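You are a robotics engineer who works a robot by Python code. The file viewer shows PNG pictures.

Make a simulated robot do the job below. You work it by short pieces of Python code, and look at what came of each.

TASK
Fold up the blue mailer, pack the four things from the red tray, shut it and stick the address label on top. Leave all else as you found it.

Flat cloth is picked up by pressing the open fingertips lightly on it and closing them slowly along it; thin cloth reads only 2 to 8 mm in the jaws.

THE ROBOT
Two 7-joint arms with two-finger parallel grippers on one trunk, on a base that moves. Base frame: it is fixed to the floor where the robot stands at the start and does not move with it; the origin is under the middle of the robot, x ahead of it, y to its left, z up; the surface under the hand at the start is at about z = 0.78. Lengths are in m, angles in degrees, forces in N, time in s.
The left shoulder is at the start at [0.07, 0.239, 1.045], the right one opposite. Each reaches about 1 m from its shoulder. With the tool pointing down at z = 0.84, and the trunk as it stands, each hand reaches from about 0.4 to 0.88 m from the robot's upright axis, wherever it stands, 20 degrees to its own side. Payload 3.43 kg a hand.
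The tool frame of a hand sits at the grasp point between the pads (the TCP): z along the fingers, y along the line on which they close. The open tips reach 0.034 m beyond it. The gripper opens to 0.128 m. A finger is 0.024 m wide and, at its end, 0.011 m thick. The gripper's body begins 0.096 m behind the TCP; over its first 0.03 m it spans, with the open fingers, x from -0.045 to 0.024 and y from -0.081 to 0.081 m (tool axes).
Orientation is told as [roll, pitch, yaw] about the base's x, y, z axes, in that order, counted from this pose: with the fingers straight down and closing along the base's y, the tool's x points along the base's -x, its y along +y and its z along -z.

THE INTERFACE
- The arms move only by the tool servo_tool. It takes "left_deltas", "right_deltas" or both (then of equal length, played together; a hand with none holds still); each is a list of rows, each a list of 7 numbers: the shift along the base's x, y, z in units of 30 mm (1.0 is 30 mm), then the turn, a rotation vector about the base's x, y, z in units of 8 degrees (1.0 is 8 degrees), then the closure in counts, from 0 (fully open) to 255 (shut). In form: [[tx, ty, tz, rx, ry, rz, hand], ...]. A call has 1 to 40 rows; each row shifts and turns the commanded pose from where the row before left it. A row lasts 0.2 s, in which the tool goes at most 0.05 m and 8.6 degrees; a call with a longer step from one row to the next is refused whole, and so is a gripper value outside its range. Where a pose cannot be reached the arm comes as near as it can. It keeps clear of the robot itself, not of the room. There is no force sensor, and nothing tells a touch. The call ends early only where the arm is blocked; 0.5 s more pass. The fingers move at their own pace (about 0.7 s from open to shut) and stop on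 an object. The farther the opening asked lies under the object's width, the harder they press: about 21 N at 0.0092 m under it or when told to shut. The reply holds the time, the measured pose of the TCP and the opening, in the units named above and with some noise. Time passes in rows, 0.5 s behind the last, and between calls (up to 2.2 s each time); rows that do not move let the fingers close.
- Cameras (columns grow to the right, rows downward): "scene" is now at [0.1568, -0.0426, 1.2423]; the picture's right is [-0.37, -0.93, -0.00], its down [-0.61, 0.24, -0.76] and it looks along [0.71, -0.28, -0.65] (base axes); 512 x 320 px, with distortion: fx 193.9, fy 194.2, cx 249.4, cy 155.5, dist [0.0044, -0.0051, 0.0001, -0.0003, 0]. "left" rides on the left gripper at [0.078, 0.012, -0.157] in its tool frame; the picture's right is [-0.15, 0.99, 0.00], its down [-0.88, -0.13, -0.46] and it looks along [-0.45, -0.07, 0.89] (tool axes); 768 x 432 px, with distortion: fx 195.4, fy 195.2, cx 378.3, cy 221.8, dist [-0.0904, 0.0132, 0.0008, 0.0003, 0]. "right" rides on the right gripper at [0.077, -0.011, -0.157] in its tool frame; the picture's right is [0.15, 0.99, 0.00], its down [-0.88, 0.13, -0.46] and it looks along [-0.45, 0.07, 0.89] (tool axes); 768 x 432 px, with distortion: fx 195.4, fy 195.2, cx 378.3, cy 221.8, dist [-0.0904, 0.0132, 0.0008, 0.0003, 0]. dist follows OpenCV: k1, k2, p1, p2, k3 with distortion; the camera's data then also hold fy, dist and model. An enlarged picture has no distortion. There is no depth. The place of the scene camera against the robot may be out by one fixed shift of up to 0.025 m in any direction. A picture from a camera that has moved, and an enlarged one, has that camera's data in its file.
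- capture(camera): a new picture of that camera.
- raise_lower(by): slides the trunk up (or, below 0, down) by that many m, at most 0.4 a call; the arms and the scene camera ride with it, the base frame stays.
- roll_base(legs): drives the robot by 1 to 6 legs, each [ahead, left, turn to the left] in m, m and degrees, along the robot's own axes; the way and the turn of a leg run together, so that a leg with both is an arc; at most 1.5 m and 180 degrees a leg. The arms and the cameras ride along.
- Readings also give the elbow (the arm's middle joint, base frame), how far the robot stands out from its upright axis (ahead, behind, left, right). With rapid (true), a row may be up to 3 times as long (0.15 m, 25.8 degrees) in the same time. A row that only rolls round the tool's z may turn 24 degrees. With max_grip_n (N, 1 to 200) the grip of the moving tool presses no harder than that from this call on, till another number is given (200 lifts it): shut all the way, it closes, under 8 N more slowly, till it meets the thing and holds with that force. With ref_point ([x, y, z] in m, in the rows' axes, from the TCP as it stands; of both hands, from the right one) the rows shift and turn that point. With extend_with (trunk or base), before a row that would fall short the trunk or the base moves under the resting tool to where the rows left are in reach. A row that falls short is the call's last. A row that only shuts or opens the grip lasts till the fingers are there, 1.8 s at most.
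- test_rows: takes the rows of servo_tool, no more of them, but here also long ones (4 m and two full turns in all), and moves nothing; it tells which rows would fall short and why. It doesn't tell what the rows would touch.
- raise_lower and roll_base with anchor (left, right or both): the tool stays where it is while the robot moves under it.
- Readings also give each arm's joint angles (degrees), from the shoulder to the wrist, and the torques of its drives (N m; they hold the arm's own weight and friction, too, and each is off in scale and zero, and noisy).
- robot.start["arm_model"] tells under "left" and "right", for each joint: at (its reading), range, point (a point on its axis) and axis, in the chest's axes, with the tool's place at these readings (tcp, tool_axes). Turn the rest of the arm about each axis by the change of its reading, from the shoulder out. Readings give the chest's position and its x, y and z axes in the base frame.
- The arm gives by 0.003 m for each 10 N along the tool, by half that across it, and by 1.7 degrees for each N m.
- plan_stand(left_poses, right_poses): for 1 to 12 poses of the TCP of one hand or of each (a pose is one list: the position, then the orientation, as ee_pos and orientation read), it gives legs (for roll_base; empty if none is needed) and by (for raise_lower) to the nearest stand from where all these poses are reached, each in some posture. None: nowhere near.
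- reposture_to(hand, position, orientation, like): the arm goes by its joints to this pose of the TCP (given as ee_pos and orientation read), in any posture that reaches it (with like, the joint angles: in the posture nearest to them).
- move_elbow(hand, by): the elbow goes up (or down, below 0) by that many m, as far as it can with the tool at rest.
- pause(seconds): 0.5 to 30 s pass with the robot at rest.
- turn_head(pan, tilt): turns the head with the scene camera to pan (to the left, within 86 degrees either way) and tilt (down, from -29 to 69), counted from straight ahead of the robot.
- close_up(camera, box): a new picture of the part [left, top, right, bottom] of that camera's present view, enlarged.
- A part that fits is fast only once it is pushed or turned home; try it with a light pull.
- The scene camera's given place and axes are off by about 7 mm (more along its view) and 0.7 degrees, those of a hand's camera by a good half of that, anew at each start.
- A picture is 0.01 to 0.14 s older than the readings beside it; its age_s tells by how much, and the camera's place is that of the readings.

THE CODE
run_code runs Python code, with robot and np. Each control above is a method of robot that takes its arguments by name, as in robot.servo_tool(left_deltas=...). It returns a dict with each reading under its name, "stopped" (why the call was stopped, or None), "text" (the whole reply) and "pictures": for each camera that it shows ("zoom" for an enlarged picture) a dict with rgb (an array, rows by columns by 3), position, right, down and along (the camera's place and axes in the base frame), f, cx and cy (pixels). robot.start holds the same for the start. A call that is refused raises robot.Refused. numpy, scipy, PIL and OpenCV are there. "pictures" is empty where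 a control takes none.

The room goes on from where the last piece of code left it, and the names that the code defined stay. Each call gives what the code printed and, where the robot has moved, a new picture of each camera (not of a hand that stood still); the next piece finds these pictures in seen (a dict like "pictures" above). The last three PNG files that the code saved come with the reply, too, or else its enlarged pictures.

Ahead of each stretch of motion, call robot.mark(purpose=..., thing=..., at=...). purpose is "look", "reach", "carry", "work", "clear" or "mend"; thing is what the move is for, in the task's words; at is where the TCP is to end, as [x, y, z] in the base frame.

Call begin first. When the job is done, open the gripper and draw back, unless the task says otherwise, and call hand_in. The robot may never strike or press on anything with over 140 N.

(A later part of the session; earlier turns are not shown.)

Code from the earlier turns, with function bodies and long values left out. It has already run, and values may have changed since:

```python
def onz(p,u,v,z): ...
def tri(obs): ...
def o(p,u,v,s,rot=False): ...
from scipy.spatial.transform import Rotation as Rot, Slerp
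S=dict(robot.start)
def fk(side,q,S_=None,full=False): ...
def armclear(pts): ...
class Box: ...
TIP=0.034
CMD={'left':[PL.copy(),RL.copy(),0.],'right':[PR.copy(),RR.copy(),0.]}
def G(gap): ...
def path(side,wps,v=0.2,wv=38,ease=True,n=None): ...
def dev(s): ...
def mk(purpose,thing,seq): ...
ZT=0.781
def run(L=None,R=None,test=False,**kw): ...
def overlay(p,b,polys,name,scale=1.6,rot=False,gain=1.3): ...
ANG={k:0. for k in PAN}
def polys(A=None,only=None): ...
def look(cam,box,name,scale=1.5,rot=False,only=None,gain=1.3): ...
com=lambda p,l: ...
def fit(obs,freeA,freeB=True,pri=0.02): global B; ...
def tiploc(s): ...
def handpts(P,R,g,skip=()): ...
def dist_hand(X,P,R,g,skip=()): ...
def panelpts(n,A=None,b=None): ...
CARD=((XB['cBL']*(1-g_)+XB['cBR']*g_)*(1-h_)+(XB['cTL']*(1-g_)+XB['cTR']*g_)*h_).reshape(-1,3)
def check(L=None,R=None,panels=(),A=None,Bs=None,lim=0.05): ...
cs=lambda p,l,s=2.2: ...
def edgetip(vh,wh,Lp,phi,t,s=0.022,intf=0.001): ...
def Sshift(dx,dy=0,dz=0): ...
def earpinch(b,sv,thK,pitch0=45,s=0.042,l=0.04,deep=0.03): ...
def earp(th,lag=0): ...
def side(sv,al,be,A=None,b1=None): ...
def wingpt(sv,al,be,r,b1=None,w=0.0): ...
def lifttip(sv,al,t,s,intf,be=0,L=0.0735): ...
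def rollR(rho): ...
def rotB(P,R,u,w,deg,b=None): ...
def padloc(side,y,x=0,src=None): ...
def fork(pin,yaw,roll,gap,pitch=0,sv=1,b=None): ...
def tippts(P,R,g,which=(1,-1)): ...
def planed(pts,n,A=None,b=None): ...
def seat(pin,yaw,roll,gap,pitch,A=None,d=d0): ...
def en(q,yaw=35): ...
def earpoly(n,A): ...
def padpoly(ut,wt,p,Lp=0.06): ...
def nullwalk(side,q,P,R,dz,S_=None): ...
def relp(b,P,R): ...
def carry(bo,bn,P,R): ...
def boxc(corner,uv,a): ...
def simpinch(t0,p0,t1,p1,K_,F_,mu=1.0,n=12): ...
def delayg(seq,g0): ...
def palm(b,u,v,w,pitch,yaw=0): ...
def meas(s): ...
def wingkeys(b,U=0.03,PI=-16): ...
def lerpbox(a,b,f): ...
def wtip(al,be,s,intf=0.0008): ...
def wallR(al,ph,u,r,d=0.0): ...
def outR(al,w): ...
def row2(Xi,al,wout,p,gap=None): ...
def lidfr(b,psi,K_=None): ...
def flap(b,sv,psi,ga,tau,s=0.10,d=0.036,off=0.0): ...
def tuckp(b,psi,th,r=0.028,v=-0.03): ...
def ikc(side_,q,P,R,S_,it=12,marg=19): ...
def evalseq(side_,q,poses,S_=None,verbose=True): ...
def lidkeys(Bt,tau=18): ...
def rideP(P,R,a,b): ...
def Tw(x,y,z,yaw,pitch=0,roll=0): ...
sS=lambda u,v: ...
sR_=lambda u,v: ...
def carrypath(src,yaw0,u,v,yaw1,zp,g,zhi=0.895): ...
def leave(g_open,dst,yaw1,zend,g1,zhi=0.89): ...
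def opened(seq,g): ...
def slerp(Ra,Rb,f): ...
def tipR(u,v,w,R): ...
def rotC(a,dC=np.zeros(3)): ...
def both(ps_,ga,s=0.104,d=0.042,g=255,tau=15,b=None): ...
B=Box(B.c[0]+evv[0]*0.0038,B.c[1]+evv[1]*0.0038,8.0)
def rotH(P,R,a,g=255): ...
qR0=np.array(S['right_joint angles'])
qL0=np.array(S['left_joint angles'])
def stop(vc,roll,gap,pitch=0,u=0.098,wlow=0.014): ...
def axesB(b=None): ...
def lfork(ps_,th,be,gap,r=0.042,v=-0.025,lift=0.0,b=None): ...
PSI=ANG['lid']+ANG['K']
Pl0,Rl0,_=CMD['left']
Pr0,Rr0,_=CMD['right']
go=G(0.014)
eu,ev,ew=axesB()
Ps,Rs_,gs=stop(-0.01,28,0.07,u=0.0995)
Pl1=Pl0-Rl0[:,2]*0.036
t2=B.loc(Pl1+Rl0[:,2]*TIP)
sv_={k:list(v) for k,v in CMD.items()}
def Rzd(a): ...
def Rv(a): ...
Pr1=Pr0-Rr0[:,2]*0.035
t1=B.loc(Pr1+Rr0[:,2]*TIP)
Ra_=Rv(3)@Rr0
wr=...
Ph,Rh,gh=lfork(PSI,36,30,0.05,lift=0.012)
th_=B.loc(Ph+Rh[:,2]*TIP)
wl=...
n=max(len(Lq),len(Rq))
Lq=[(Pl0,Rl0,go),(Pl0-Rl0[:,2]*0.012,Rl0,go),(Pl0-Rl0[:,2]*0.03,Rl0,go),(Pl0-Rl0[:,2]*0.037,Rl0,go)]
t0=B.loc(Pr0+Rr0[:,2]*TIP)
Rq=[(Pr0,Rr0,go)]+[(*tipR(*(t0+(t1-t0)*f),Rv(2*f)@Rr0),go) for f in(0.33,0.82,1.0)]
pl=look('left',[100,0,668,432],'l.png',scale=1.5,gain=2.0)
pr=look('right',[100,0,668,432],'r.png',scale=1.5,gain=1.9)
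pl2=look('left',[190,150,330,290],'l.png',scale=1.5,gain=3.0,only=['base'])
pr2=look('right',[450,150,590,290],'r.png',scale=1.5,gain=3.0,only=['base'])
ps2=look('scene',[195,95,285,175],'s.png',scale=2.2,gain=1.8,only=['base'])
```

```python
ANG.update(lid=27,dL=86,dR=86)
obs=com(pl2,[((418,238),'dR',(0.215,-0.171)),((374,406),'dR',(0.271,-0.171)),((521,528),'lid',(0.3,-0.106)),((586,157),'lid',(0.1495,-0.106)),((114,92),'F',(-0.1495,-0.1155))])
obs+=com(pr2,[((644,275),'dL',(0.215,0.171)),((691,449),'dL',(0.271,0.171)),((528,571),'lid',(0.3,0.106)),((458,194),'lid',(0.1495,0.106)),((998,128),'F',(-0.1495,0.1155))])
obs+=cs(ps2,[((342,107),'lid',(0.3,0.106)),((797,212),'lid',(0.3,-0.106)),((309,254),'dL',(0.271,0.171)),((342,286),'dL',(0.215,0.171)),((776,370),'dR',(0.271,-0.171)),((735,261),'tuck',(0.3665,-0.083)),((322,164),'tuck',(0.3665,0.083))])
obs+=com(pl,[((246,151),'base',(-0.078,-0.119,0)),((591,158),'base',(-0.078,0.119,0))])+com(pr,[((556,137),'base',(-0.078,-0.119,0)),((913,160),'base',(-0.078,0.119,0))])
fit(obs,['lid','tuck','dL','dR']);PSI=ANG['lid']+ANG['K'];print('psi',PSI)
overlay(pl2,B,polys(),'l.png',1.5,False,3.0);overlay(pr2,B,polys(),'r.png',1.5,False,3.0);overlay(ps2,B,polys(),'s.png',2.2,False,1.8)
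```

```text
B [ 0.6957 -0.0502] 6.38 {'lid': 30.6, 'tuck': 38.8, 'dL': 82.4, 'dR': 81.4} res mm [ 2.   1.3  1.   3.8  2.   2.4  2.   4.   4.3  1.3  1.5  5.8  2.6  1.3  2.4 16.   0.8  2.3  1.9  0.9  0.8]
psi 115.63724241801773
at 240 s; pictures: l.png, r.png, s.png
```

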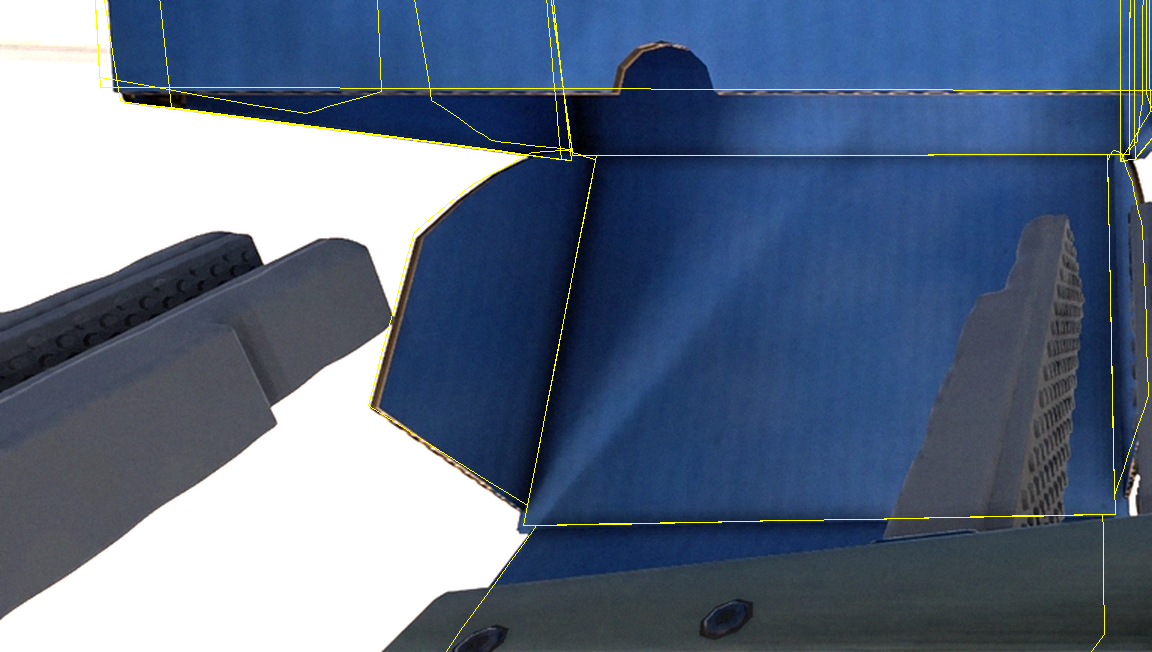

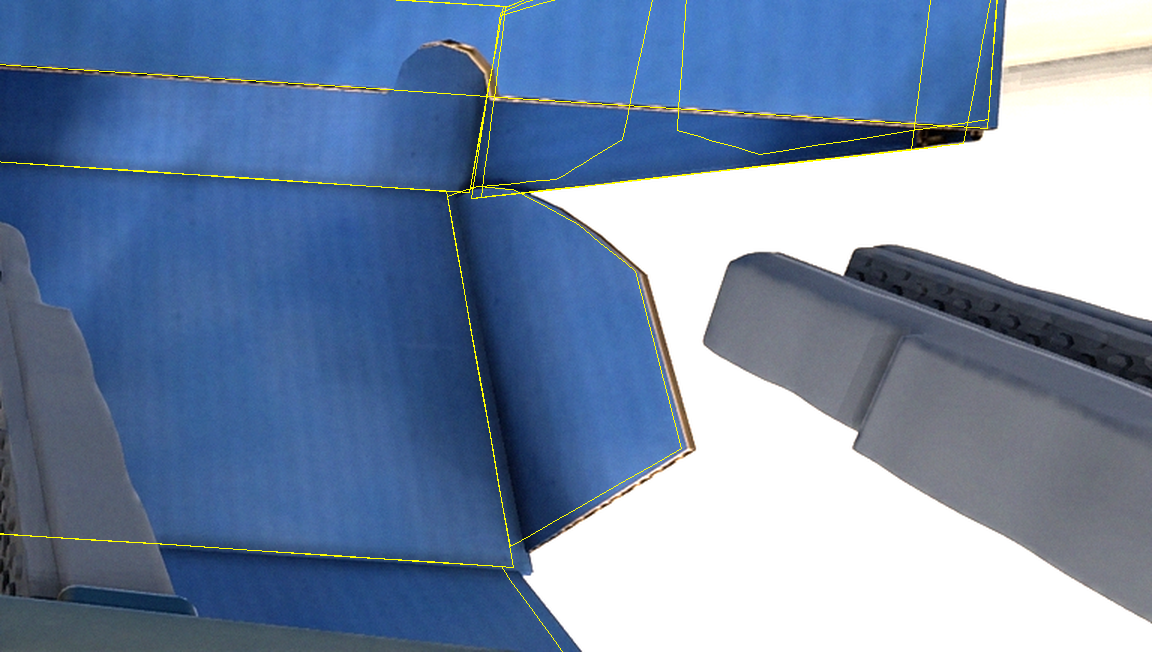

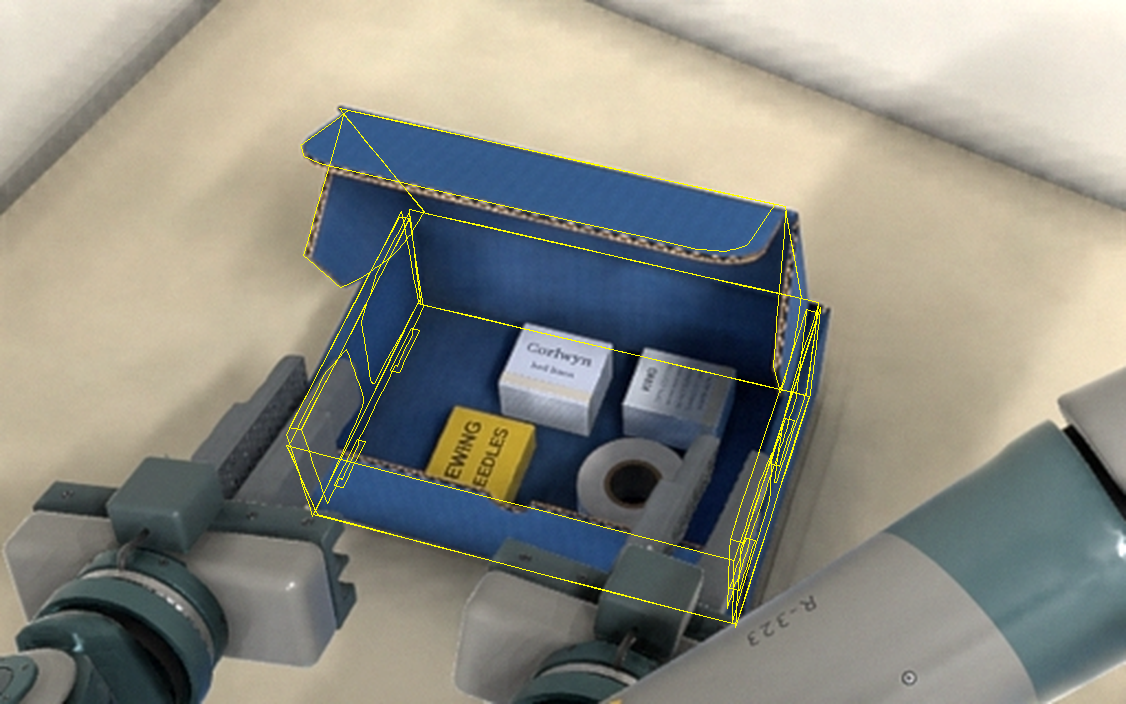

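```python
eu,ev,ew=axesB();VL=-0.012
Pl0,Rl0,_=CMD['left'];Pr0,Rr0,_=CMD['right']
qR0=np.array(S['right_joint angles']);qL0=np.array(S['left_joint angles'])
t1=tiploc('right');t2=tiploc('left');print(t1,t2)
Ps,Rs_,gs=stop(-0.01,28,0.07,u=0.0995)
def Ru(a): return Rot.from_rotvec(eu*np.radians(a)).as_matrix()
Rm=Ru(8)@Rv(30)@Rr0
wr=[(*tipR(t1[0]-0.001,-0.125,t1[2]+0.002,Rv(9)@Rr0),G(0.014)),(*tipR(t1[0]+0.012,-0.150,t1[2]+0.008,Rm),G(0.02)),(*tipR(0.01,-0.168,0.125,slerp(Rm,Rs_,0.5)),G(0.035)),(*tipR(0.07,-0.17,0.12,slerp(Rm,Rs_,0.85)),G(0.055)),(*tipR(0.113,-0.155,0.11,Rs_),gs)]
Ph,Rh,gh=lfork(PSI,39,18,0.05,lift=0.012,v=VL);th_=B.loc(Ph+Rh[:,2]*TIP);print(th_)
wl=[(*tipR(-0.075,0.085,0.16,Rzd(6)@slerp(Rl0,Rh,0.18)),G(0.02)),(*tipR(-0.08,0.06,0.235,Rzd(10)@slerp(Rl0,Rh,0.45)),G(0.03)),(*tipR(-0.055,0.03,0.282,Rzd(6)@slerp(Rl0,Rh,0.7)),G(0.04)),(*tipR(th_[0]-0.008,VL+0.005,th_[2]+0.022,slerp(Rl0,Rh,0.93)),gh),(Ph,Rh,gh)]
Lq=path('left',wl,v=0.17,wv=38);Rq=path('right',wr,v=0.17,wv=38)
n=max(len(Lq),len(Rq));print(len(Lq),len(Rq));Lq=path('left',wl,v=0.17,wv=38,n=n);Rq=path('right',wr,v=0.17,wv=38,n=n)
check(Lq,Rq,panels=('tuck','lid','dL','dR','sL','sR','F','K','oR'),lim=0.07)
run(Lq,Rq,test=True)
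qr_,_=evalseq('right',qR0,[w[:2] for w in wr]+[tipR(0.113,-0.05,0.09,Rs_),(Ps,Rs_)]);ql_,_=evalseq('left',qL0,[w[:2] for w in wl]+[lfork(148,49,30,0.05,v=VL)[:2],lfork(148,105,30,0.05,v=VL)[:2],lfork(160,100,40,0.05,v=VL)[:2],lfork(180,90,10,0.05,r=0.0,v=VL)[:2]])
```

```text
[-0.0591 -0.1     0.1134] [-0.0644  0.0994  0.1098]
[ 0.01258779 -0.012       0.25444532]
16 12
{'L-R': (0.03, 0, 'body'), 'L-tuck': (0.014, 15, 'tip'), 'L-lid': (0.047, 15, 'tip'), 'L-dL': (0.039, 1, 'tip'), 'L-sL': (0.033, 0, 'tip'), 'L-F': (0.038, 0, 'tip'), 'R-card': (0.045, 7, 'body'), 'R-tuck': (0.037, 8, 'body'), 'R-lid': (0.027, 13, 'tip'), 'R-dR': (0.019, 7, 'tip'), 'R-sR': (0.026, 0, 'tip'), 'R-F': (0.033, 0, 'tip'), 'R-K': (0.055, 14, 'tip'), 'R-oR': (0.026, 0, 'tip')}
 pred left [ 73.  25. -78.  99.  60. -87. -33.] elb [0.39 0.17 1.26] min wall,card [0.069 0.33 ] err 0.0
 pred right [  75.   27. -103.   66.  107.  -46.   43.] elb [ 0.66 -0.57  1.26] min wall,card [0.503 0.038] err 0.0
16 rows: every row is in reach
   r [  66    6 -122  106   11 -108  137] elb [ 0.61 -0.43  1.18] wr [ 0.42 -0.2   1.03] clr [ 0.52  0.04  7.02 -0.  ] hand wall 0.34 tab 0.10
   r [  72   20 -113  114   25  -87  132] elb [ 0.65 -0.53  1.23] wr [ 0.5  -0.25  1.11] clr [ 0.55  0.07 27.71 -0.  ] hand wall 0.32 tab 0.11
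   r [  79   32 -111  106   47  -53  110] elb [ 0.66 -0.61  1.29] wr [ 0.64 -0.31  1.15] clr [ 0.6   0.11 36.33 -0.  ] hand wall 0.26 tab 0.11
   r [  82   31 -114   84   90  -36   68] elb [ 0.67 -0.61  1.31] wr [ 0.77 -0.33  1.14] clr [ 0.61  0.19 33.27 -0.  ] hand wall 0.17 tab 0.11
   r [  76   26 -105   65  110  -44   41] elb [ 0.66 -0.57  1.27] wr [ 0.84 -0.32  1.13] clr [ 0.59  0.22 41.88 -0.  ] hand wall 0.09 tab 0.10
   r [  74   12 -104   50  111  -45   41] elb [ 0.65 -0.46  1.24] wr [ 0.83 -0.21  1.11] clr [ 0.49  0.18 34.81 -0.  ] hand wall 0.11 tab 0.08
   r [  68    3 -102   36  113  -45   34] elb [ 0.61 -0.41  1.2 ] wr [ 0.81 -0.18  1.06] clr [ 0.45  0.13 25.98 -0.  ] hand wall 0.14 tab 0.02
   l [ 18  43 -53 122 -12 -55  55] elb [0.1  0.19 1.06] wr [ 0.37 -0.    1.07] clr [ 0.14  0.34 22.08 -0.  ] hand wall 0.27 tab 0.14
   l [ 41  46 -63 131  18 -74  31] elb [0.19 0.24 1.14] wr [ 0.41 -0.01  1.19] clr [ 0.08  0.36 12.71 -0.  ] hand wall 0.27 tab 0.22
   l [ 62  41 -69 124  47 -82   4] elb [0.28 0.24 1.22] wr [ 0.49 -0.01  1.29] clr [ 0.07  0.37 15.39 -0.  ] hand wall 0.27 tab 0.27
   l [ 73  28 -77 104  61 -85 -26] elb [0.37 0.19 1.27] wr [ 0.6  -0.05  1.31] clr [ 0.11  0.37 29.83 -0.  ] hand wall 0.28 tab 0.27
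   l [ 74  25 -80  98  61 -86 -32] elb [0.39 0.17 1.27] wr [ 0.63 -0.07  1.29] clr [ 0.13  0.35 28.96 -0.  ] hand wall 0.26 tab 0.25
   l [ 61  33 -87 117  34 -80 -18] elb [0.32 0.2  1.19] wr [ 0.5  -0.08  1.17] clr [ 0.11  0.26 27.35 -0.  ] hand wall 0.31 tab 0.15
   l [ 60  31 -88 109  33 -75 -20] elb [0.33 0.19 1.18] wr [ 0.53 -0.08  1.14] clr [ 0.12  0.25 34.9  -0.  ] hand wall 0.30 tab 0.11
   l [ 53  33 -90 112  15 -71 -13] elb [0.29 0.19 1.14] wr [ 0.48 -0.09  1.09] clr [ 0.12  0.23 31.93 -0.  ] hand wall 0.31 tab 0.08
   l [ 64  24 -90  92  57 -75 -32] elb [0.37 0.16 1.19] wr [ 0.61 -0.07  1.13] clr [ 0.15  0.25 39.7  -0.  ] hand wall 0.29 tab 0.07
at 240 s; pictures: scene
```

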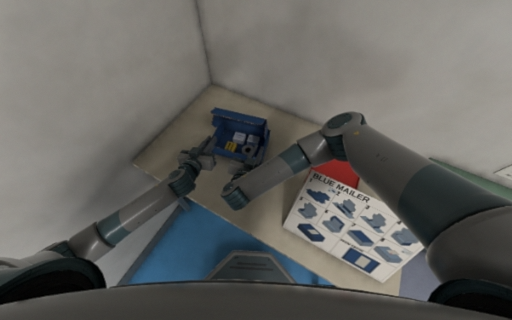

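```python
mk('reach','lid of the mailer',Lq);run(Lq,Rq)
pl=look('left',[230,60,530,300],'l.png',scale=1.5,gain=2.0)
pr=look('right',[200,30,600,330],'r.png',scale=1.5,gain=1.9)
ps=look('scene',[170,60,320,190],'s.png',scale=2.2,gain=1.4)
```

```text
left at [0.6992, -0.0627, 1.0689] dev mm [ 0.1 -0.8  1.1] rot [-0.2  0.3  0. ] gap 0.0501 q [73, 25, -78, 100, 60, -88, -32] elb [0.39 0.17 1.26]
right at [0.8281, -0.2091, 0.9194] dev mm [ 1.1 -1.6 -1.6] rot [-0.2  0.1 -0.2] gap 0.0698 q [74, 27, -100, 67, 104, -47, 44] elb [ 0.66 -0.58  1.26]
at 245 s; pictures: scene, right, left, l.png, r.png, s.png
```

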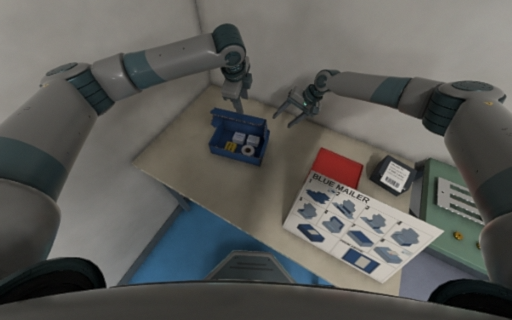

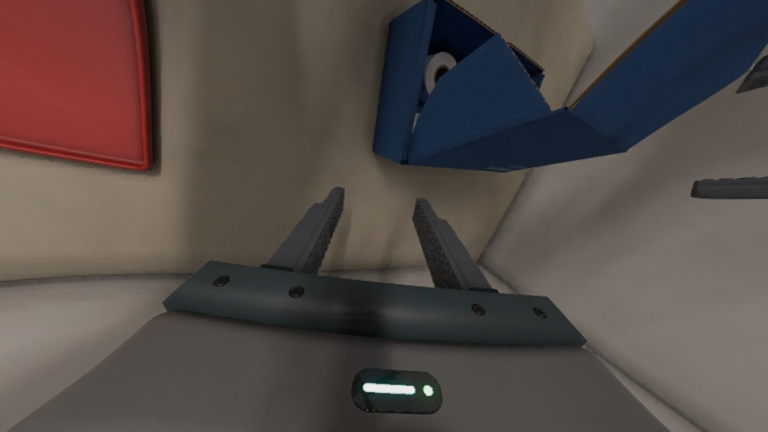

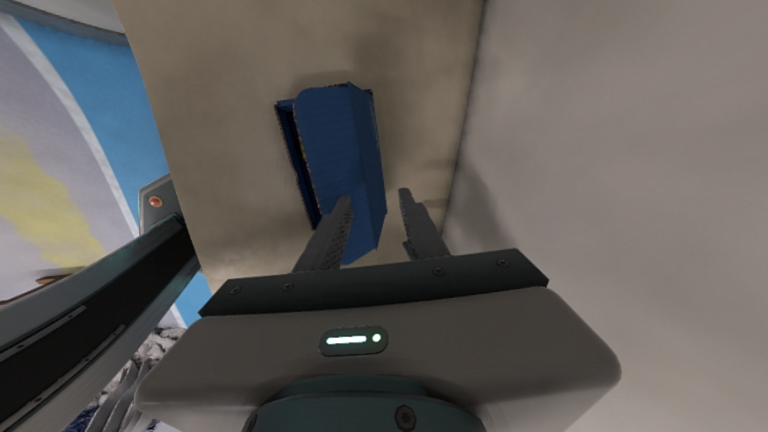

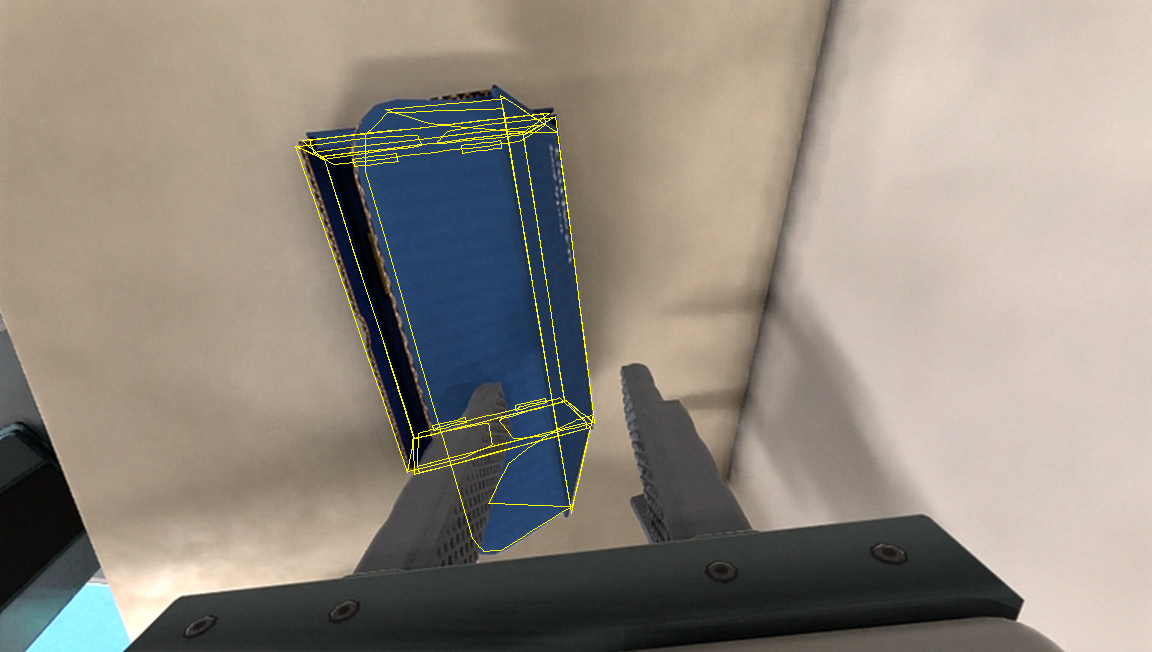

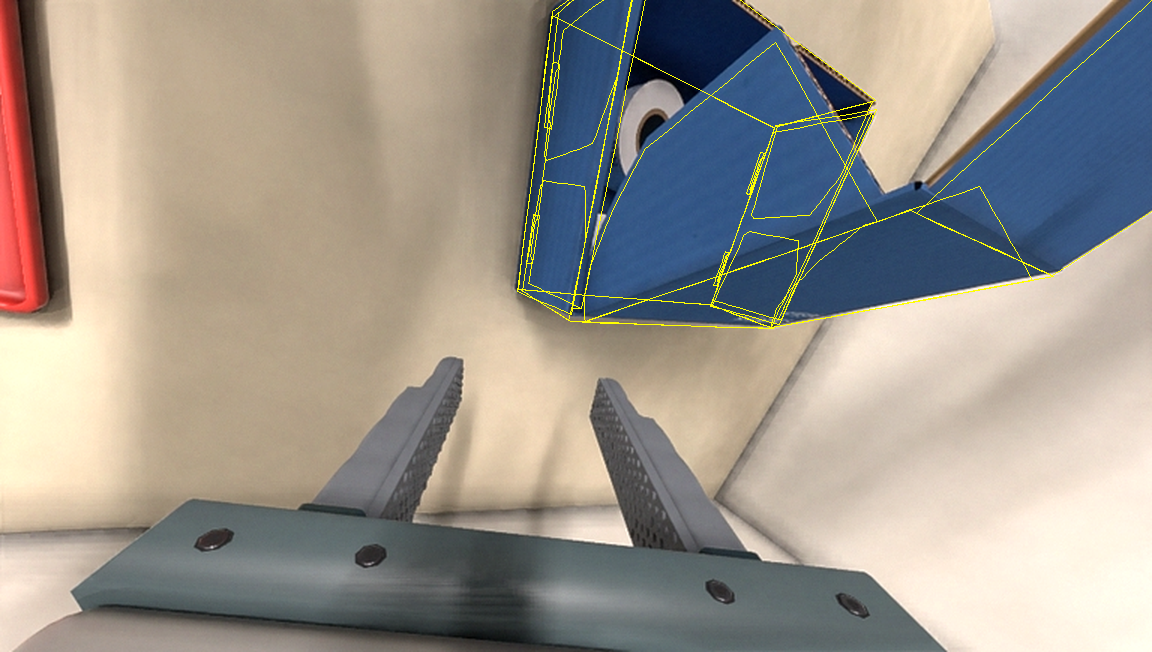

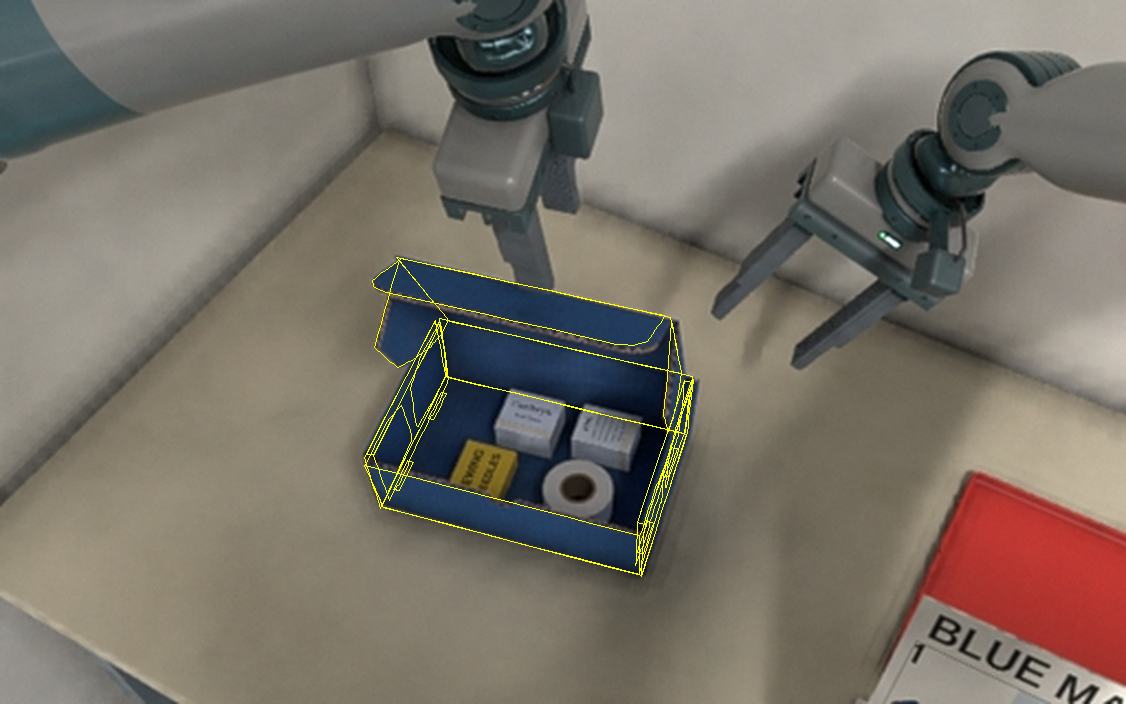

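```python
obs=com(pl,[((495,87),'lid',(0.3,0.108)),((568,514),'lid',(0.3,-0.108)),((552,109),'oL',(0.078,0.1925)),((307,133),'oL',(-0.078,0.1925)),((354,165),'tuck',(0.3665,0.083))])
obs+=com(pr,[((917,184),'lid',(0.3,-0.108)),((1058,270),'lid',(0.3,0.108)),((517,290),'base',(0.078,-0.119,0)),((570,316),'oR',(0.078,-0.1925)),((779,29),'dR',(0.271,-0.171)),((873,102),'F',(-0.1495,0.1155))])
obs+=cs(ps,[((398,258),'lid',(0.3,0.108)),((678,322),'lid',(0.3,-0.108)),((380,507),'base',(-0.078,0.119,0)),((643,575),'base',(-0.078,-0.119,0))])
fit(obs,['lid','tuck','K']);PSI=ANG['lid']+ANG['K'];print('psi',PSI)
X,e=tri([o(ps,577,488,2.2),o(pr,656,130,1.5)]);print('roll top',B.loc(X).round(4),e)
for z in(0.04,0.05): print(B.loc(onz(*o(ps,577,488,2.2),ZT+z)).round(4))
overlay(pl,B,polys(),'l.png',1.5,False,2.0);overlay(pr,B,polys(),'r.png',1.5,False,2.0)
```

```text
B [ 0.6971 -0.0497] 6.05 {'lid': 28.7, 'tuck': 39.6, 'K': 87.4} res mm [1.  2.  2.2 3.3 2.  2.8 1.4 2.2 0.7 0.5 2.  4.3 4.2 0.6 1.8]
psi 116.11048679729677
roll top [-0.0339 -0.0495  0.0374] [0.0015174530681382058, 0.0015174530681383003]
[-0.0343 -0.0488  0.04  ]
[-0.0407 -0.051   0.05  ]
at 245 s; pictures: l.png, r.png
```

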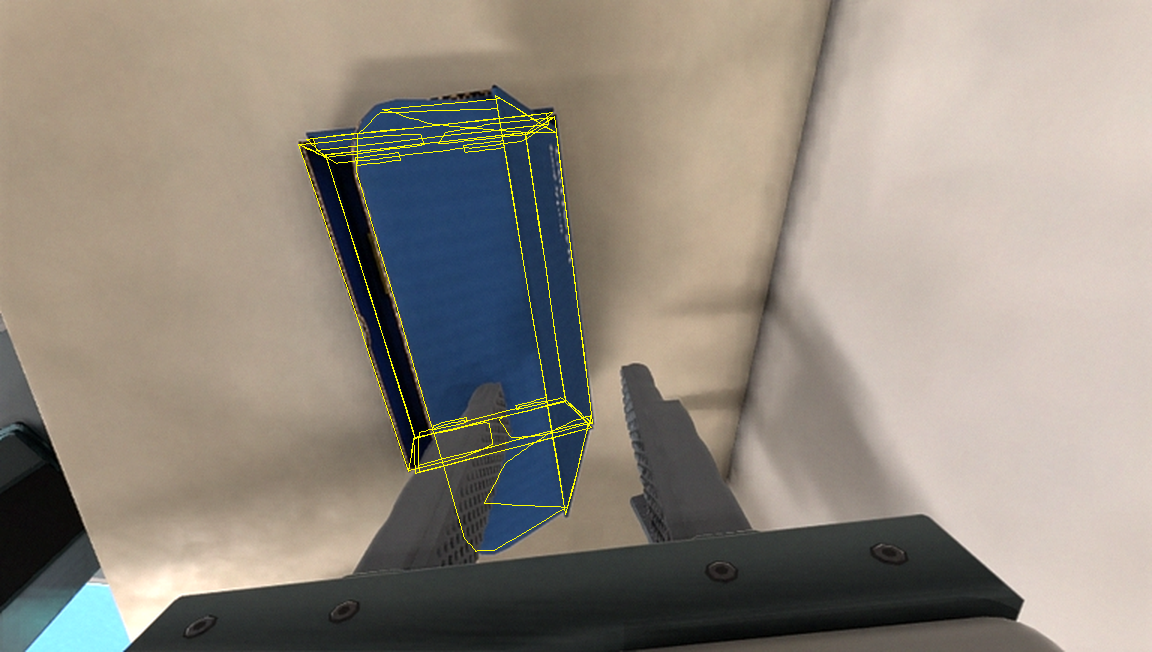

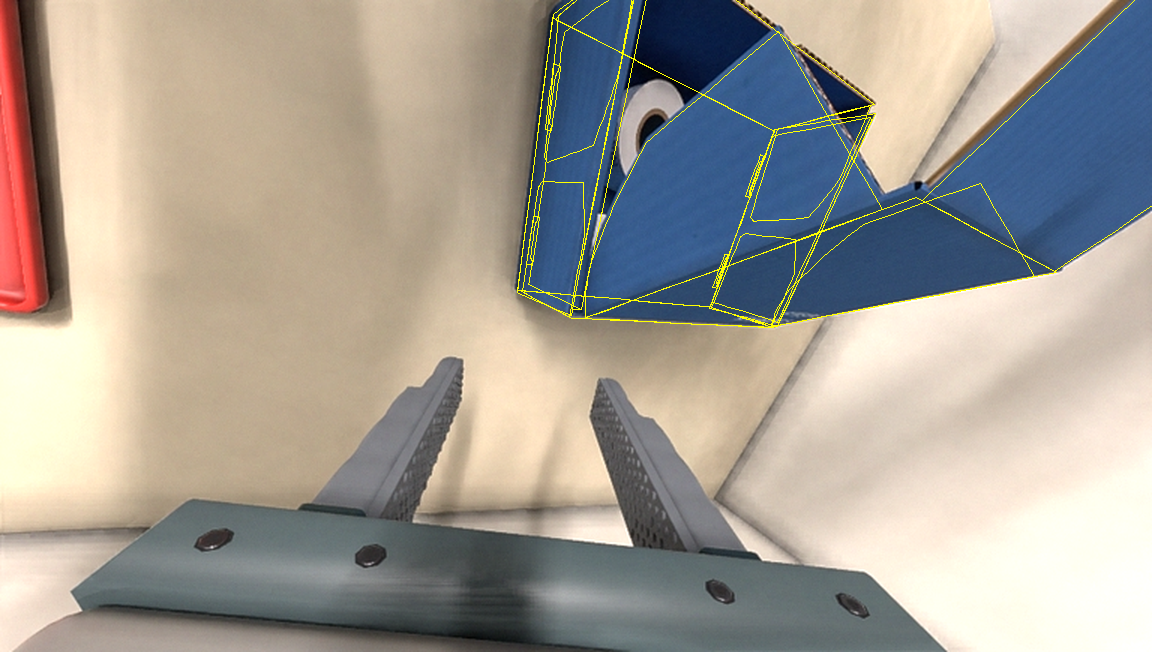

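```python
eu,ev,ew=axesB()
Ps,Rs_,gs=stop(-0.008,28,0.07,u=0.0945)
f=np.cumsum([0.5,1,1,1,1,1,1,1,0.8,0.5]);f/=f[-1]
st_=[(PSI+(148-PSI)*x,39.6+(49-39.6)*x,18+12*x) for x in f]
Lq=[lfork(PSI,39.6,18,0.05,lift=0.004,v=VL)]+[lfork(a,b,c,0.05,v=VL) for a,b,c in st_]
As=[dict(ANG)]+[{**ANG,'lid':a-ANG['K'],'tuck':b,'dL':86,'dR':86} for a,b,c in st_]
wr=[(*tipR(0.113,-0.10,0.085,Rs_),gs),(*tipR(0.108,-0.045,0.055,Rs_),gs),(*tipR(0.101,-0.012,0.038,Rs_),gs),(Ps,Rs_,gs)]
Rq=[tuple(CMD['right'])]*4+path('right',wr,v=0.13,n=8)
print(len(Lq),len(Rq))
check(Lq,Rq,panels=('lid','tuck','dR','K','oR'),A=As,lim=0.07)
for i in range(len(Rq)):
    A_=As[min(i,len(As)-1)];l=Lq[min(i,len(Lq)-1)]
    print(i,round(A_['lid']+A_['K']),B.loc(Rq[i][0]+Rq[i][1][:,2]*TIP).round(3),[ (round(float(d),3),w) for d,w in (dist_hand(panelpts(n,A_),*Rq[i]) for n in('lid','tuck','dR','K'))],dist_hand(handpts(*l),*Rq[i]))
run(Lq,Rq,test=True)
for a,b,c in((148,75,30),(148,105,30),(160,100,40)): print(dist_hand(handpts(*lfork(a,b,c,0.05,v=VL)),*Rq[-1]),dist_hand(panelpts('lid',{**ANG,'lid':a-ANG['K']}),*lfork(a,b,c,0.05,v=VL)))
```

```text
11 12
{'L-R': (0.05, 11, 'cam'), 'L-lid': (0.017, 11, 'tip'), 'L-tuck': (0.002, 11, 'tip'), 'R-table(body)': (0.041, 11, ''), 'R-lid': (0.003, 11, 'tip'), 'R-tuck': (0.041, 11, 'cam'), 'R-dR': (0.016, 9, 'fin'), 'R-K': (0.003, 11, 'tip'), 'R-oR': (0.018, 9, 'fin')}
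0 116 [ 0.112 -0.155  0.11 ] [(0.044, 'tip'), (0.096, 'fin'), (0.044, 'tip'), (0.057, 'tip')] (np.float64(0.1303097984355254), 'body')
1 118 [ 0.112 -0.155  0.11 ] [(0.046, 'tip'), (0.1, 'fin'), (0.046, 'tip'), (0.057, 'tip')] (np.float64(0.13368500102452407), 'body')
2 122 [ 0.112 -0.155  0.11 ] [(0.048, 'tip'), (0.106, 'fin'), (0.048, 'tip'), (0.057, 'tip')] (np.float64(0.13936302553701238), 'body')
3 125 [ 0.112 -0.155  0.11 ] [(0.05, 'tip'), (0.113, 'fin'), (0.05, 'tip'), (0.057, 'tip')] (np.float64(0.14573103154166556), 'body')
4 129 [ 0.113 -0.143  0.104] [(0.046, 'tip'), (0.118, 'fin'), (0.046, 'tip'), (0.051, 'tip')] (np.float64(0.1421521543624217), 'body')
5 132 [ 0.113 -0.121  0.094] [(0.04, 'tip'), (0.116, 'cam'), (0.043, 'tip'), (0.042, 'tip')] (np.float64(0.13233556803753269), 'body')
6 136 [ 0.113 -0.099  0.084] [(0.032, 'tip'), (0.101, 'cam'), (0.034, 'tip'), (0.026, 'tip')] (np.float64(0.12568999940784004), 'body')
7 140 [ 0.111 -0.078  0.073] [(0.022, 'tip'), (0.088, 'cam'), (0.024, 'tip'), (0.019, 'tip')] (np.float64(0.1164985487442212), 'cam')
8 143 [ 0.109 -0.057  0.061] [(0.017, 'fin'), (0.077, 'cam'), (0.019, 'fin'), (0.017, 'fin')] (np.float64(0.09764067692639238), 'cam')
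9 146 [ 0.106 -0.036  0.05 ] [(0.014, 'fin'), (0.065, 'cam'), (0.016, 'fin'), (0.014, 'fin')] (np.float64(0.07866583366497173), 'cam')
10 148 [ 0.102 -0.014  0.039] [(0.01, 'fin'), (0.051, 'cam'), (0.017, 'fin'), (0.01, 'tip')] (np.float64(0.05895031561428957), 'cam')
11 148 [ 0.095 -0.008  0.036] [(0.003, 'tip'), (0.041, 'cam'), (0.016, 'fin'), (0.003, 'tip')] (np.float64(0.04952950809664394), 'cam')
 pred left [ 60.  34. -85. 118.  34. -81. -19.] elb [0.32 0.2  1.18] min wall,card [0.106 0.266] err 0.0
 pred right [ 67.   5. -99.  41. 106. -45.  40.] elb [ 0.62 -0.42  1.2 ] min wall,card [0.452 0.128] err 0.0
12 rows: every row is in reach
(np.float64(0.048957255365223676), 'cam') (np.float64(0.004188774535774648), 'tip')
(np.float64(0.045202569758792575), 'cam') (np.float64(0.003941264326931298), 'tip')
(np.float64(0.06338476023763262), 'cam') (np.float64(0.0017083546661196658), 'tip')
at 245 s; pictures: scene
```

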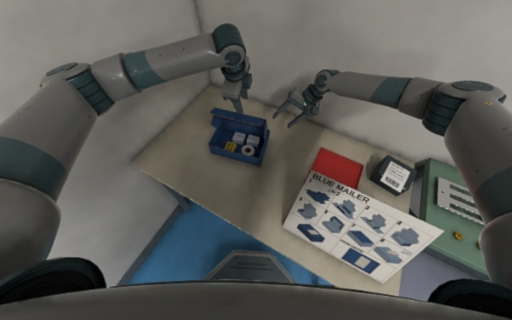

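```python
mk('work','lid of the mailer',Lq);run(Lq,Rq)
ANG.update(lid=148-ANG['K'],tuck=49,dL=87,dR=87)
pl=look('left',[200,30,560,300],'l.png',scale=1.5,gain=2.2)
pr=look('right',[200,0,700,300],'r.png',scale=1.5,gain=2.2)
ps=look('scene',[185,85,295,180],'s.png',scale=2.2,gain=1.5)
```

```text
left at [0.6136, -0.0696, 0.9686] dev mm [-0.8  1.   0.2] rot [-0.1  0.3  0. ] gap 0.0499 q [60, 33, -85, 118, 34, -81, -19] elb [0.31 0.2  1.19]
right at [0.7947, -0.0655, 0.8472] dev mm [ 1.1 -1.9  0.6] rot [-0.1 -0.1  0. ] gap 0.0698 q [66, 5, -98, 40, 104, -46, 40] elb [ 0.62 -0.42  1.2 ]
at 249 s; pictures: scene, right, left, l.png, r.png, s.png
```

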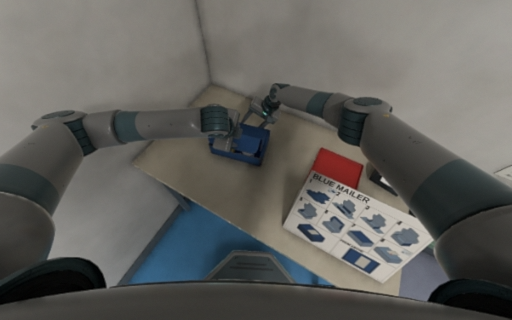

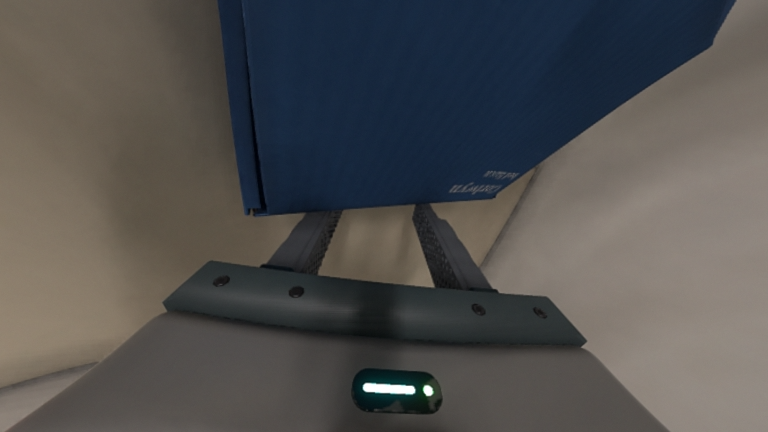

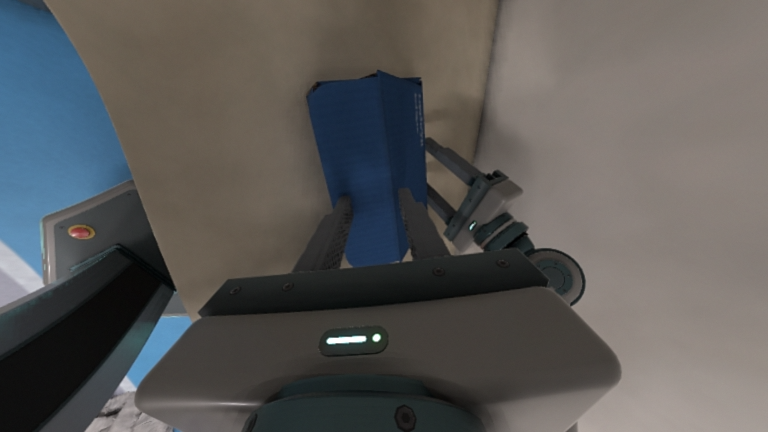

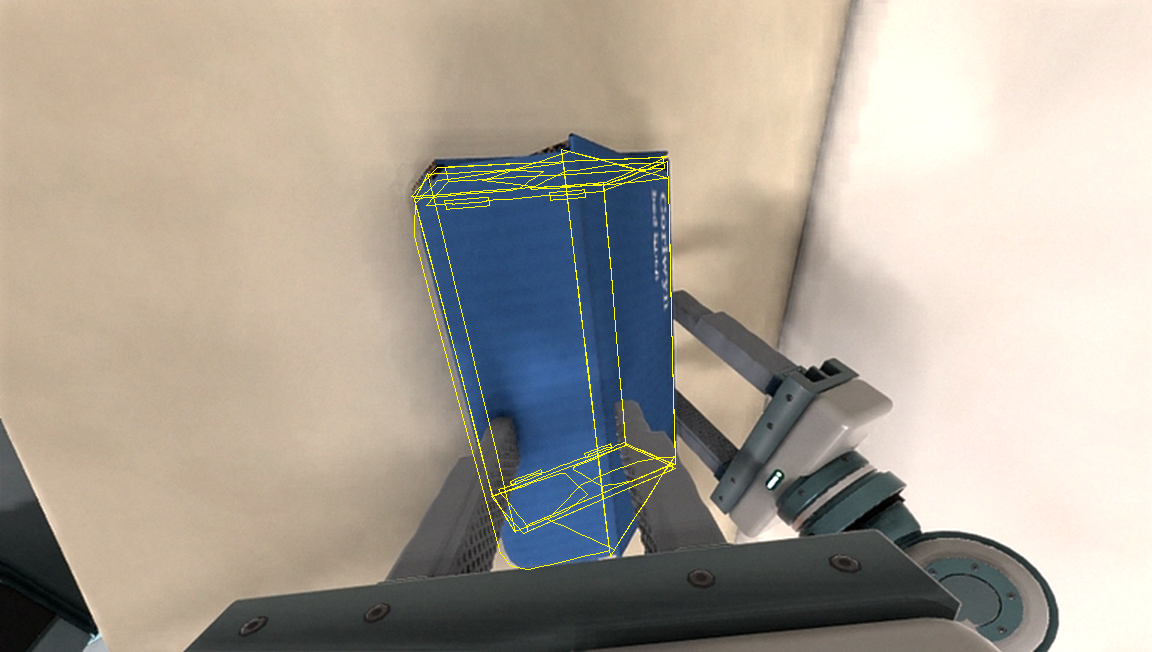

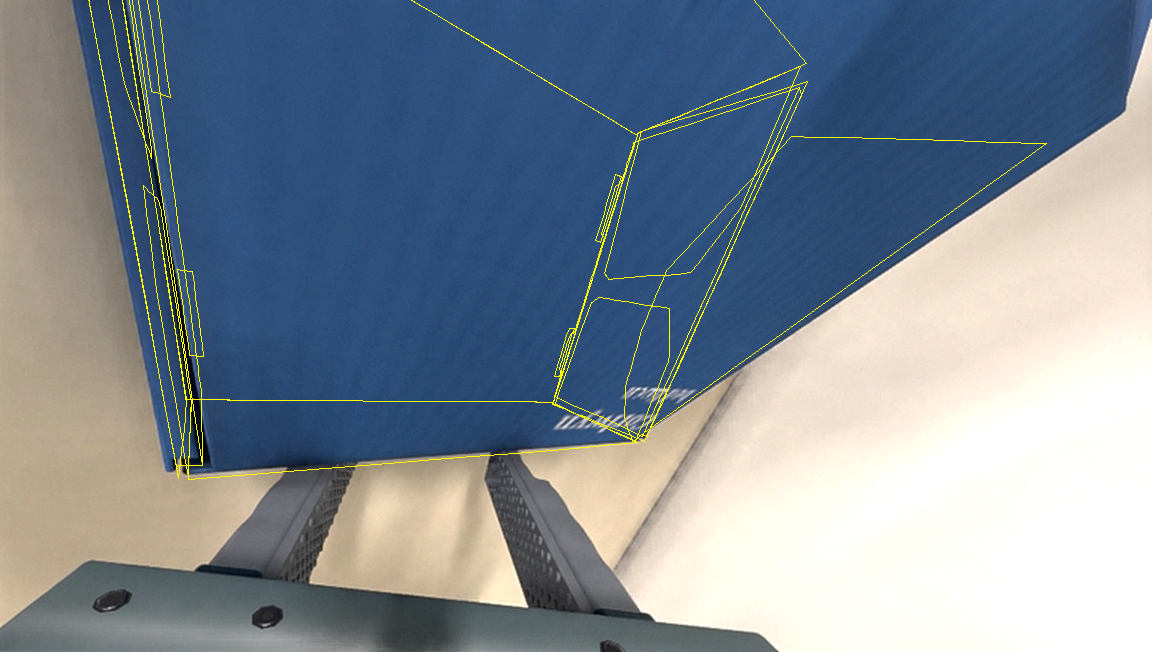

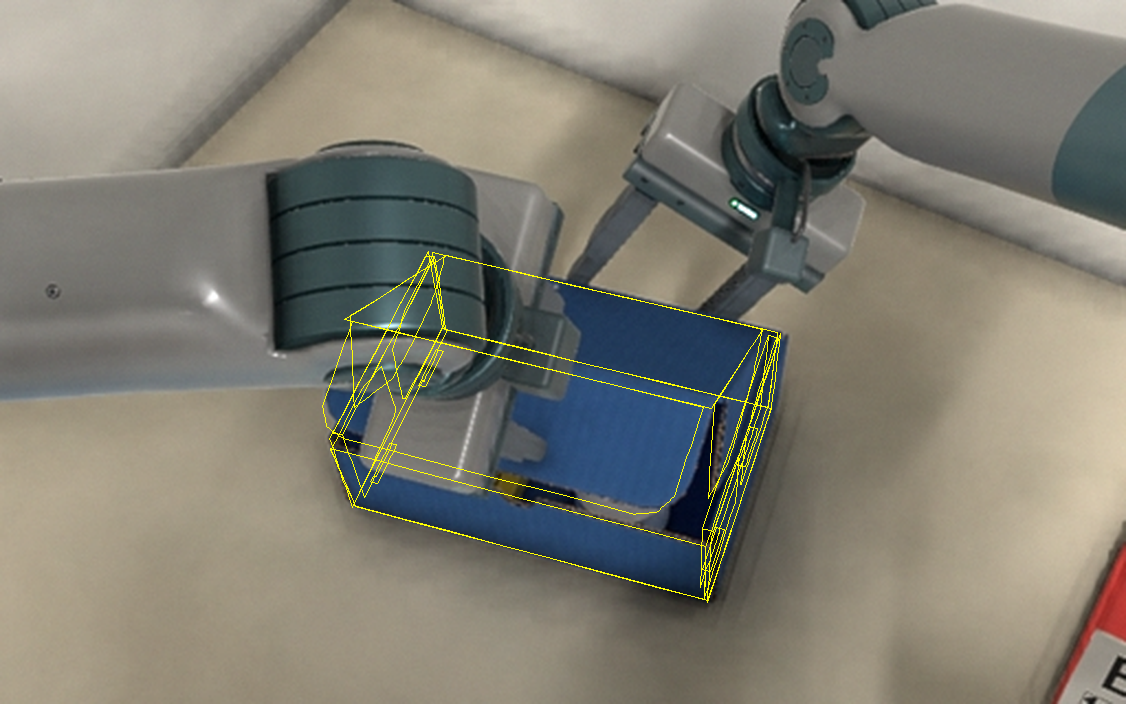

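```python
obs=com(pl,[((571,135),'lid',(0.3,0.108)),((617,557),'lid',(0.3,-0.108)),((667,153),'oL',(0.078,0.1925)),((437,161),'oL',(-0.078,0.1925)),((503,548),'tuck',(0.3665,-0.083))])
obs+=com(pr,[((1127,112),'lid',(0.3,0.108)),((167,470),'oR',(0.078,-0.1925))])
obs+=cs(ps,[((352,507),'base',(-0.078,0.119,0)),((712,602),'base',(-0.078,-0.119,0)),((785,337),'oR',(0.078,-0.1925)),((640,510),'tuck',(0.3665,-0.083))])
fit(obs,['lid','tuck']);PSI=ANG['lid']+ANG['K'];print('psi',PSI)
def contact(side='left'):
    P,R=meas(side);gap=S[side+'_finger_gap'];H,es,en_,ev=lidfr(B,ANG['lid']+ANG['K']);t=np.radians(ANG['tuck']);et=es*np.cos(t)+en_*np.sin(t);no=es*np.sin(t)-en_*np.cos(t);C=H+0.1505*es
    for y in(-gap/2-0.011,-gap/2,gap/2,gap/2+0.011):
        X=P+R@np.array([0,y,TIP]);print(B.loc(X).round(4),'tuck r,n',round((X-C)@et,4),round((X-C)@no,4),'lid s,n',round((X-H)@es,4),round(-(X-H)@en_,4))
contact()
P,R=meas('right');print([B.loc(P+R@np.array([0.012,y,TIP-0.03])).round(4) for y in(-0.04,0.04)], B.loc(lidfr(B,PSI)[0]))
overlay(pl,B,polys(),'l.png',1.5,False,2.2);overlay(ps,B,polys(),'s.png',2.2,False,1.5)
```

```text
B [ 0.6966 -0.0501] 5.83 {'lid': 58.7, 'tuck': 57.5} res mm [1.7 2.5 2.8 2.7 1.5 1.9 2.5 1.4 3.  2.8 1.5]
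psi 146.10999654082937
[-0.0989 -0.0111  0.1403] tuck r,n 0.0565 0.0052 lid s,n 0.1852 -0.0448
[-0.0893 -0.0111  0.1457] tuck r,n 0.0455 0.0064 lid s,n 0.1803 -0.035
[-0.046  -0.0108  0.1704] tuck r,n -0.0041 0.0116 lid s,n 0.1581 0.0097
[-0.0364 -0.0108  0.1759] tuck r,n -0.015 0.0128 lid s,n 0.1532 0.0195
[array([ 0.0843, -0.0588,  0.0439]), array([0.0839, 0.0119, 0.0814])] [ 0.07985257 -0.          0.07422297]
at 249 s; pictures: l.png, s.png
```

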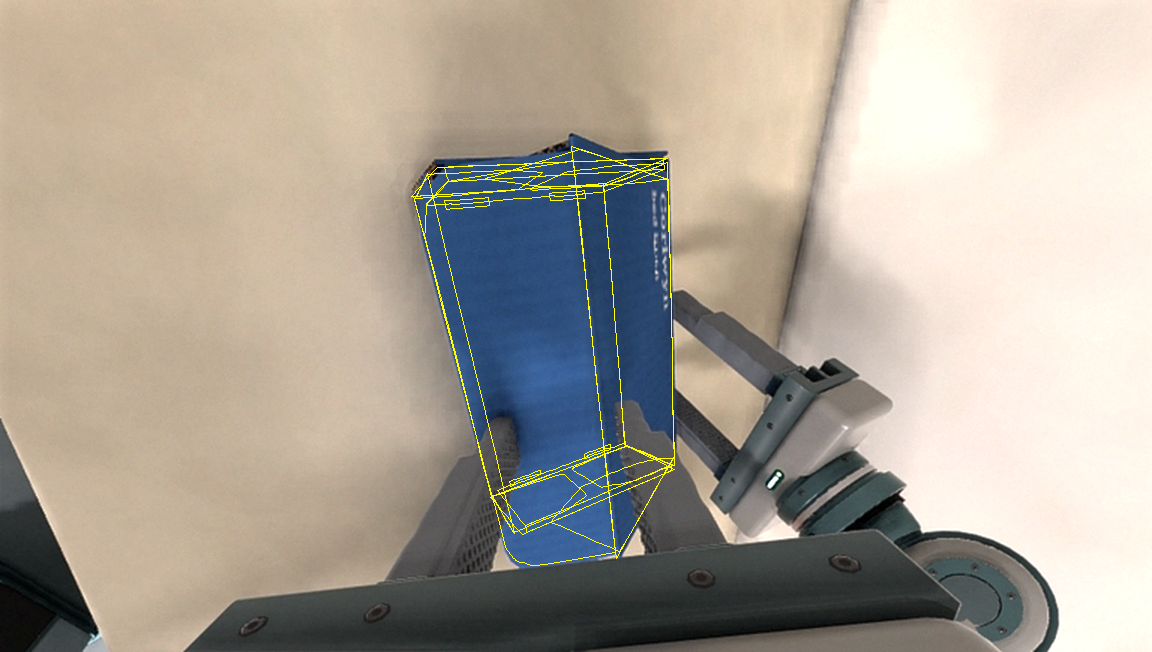

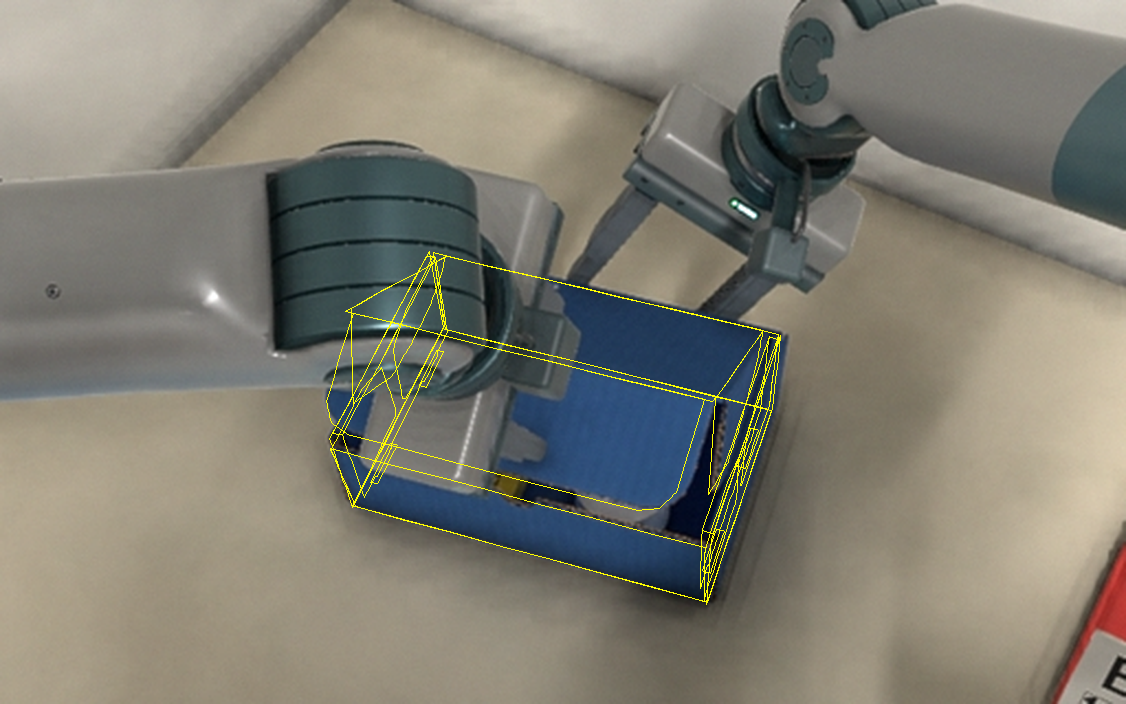

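```python
eu,ev,ew=axesB()
def shiftB(du,b=None):
    b=b or B;return Box(b.c[0]+eu[0]*du,b.c[1]+eu[1]*du,b.a)
P0_=lfork(PSI,53.5,30,0.05,r=0.0452,v=VL)[0];print((CMD['left'][0]-P0_)*1000)
ths=53.5+np.cumsum([3,6,7,7,7,7,6,4,2]);print(ths)
Lq=[lfork(PSI+1.0*min(1,(t-53.5)/25),t,30,0.05,r=0.045,v=VL,b=shiftB(0.0035*min(1,(t-53.5)/20))) for t in ths]
print([round(float(dist_hand(panelpts('lid',{**ANG,'lid':PSI+1-ANG['K']},shiftB(0.0035)),*l)[0]),4) for l in Lq])
if run(Lq,None,test=True):
    mk('work','tuck flap of the mailer',Lq);run(Lq,None);dev('right')
    B=shiftB(0.0035);ANG.update(lid=PSI+1-ANG['K'],tuck=ths[-1])
pl=look('left',[230,40,500,290],'l.png',scale=1.5,gain=2.2)
pr=look('right',[150,0,768,300],'r.png',scale=1.5,gain=2.2)
ps=look('scene',[185,85,295,180],'s.png',scale=2.2,gain=1.5)
```

```text
[ 0.36136928  0.03473444 -0.75672631]
[ 56.5  62.5  69.5  76.5  83.5  90.5  96.5 100.5 102.5]
[0.0123, 0.0064, 0.004, 0.0022, 0.0017, 0.001, 0.0005, 0.0009, 0.0005]
 pred left [ 58.  31. -86. 110.  33. -75. -22.] elb [0.32 0.19 1.17] min wall,card [0.107 0.251] err 0.0
9 rows: every row is in reach
left at [0.6412, -0.0676, 0.9376] dev mm [-1.4  0.1  0.4] rot [ 0.1  0.2 -0.3] gap 0.0504 q [58, 31, -86, 110, 33, -76, -22] elb [0.32 0.19 1.18]
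right at [0.7946, -0.0653, 0.8472] dev mm [ 1.  -1.7  0.6] rot [-0.1 -0.1  0.1] gap 0.0698 q [66, 4, -98, 40, 105, -46, 39] elb [ 0.62 -0.42  1.2 ]
at 251 s; pictures: scene, left, l.png, r.png, s.png
```

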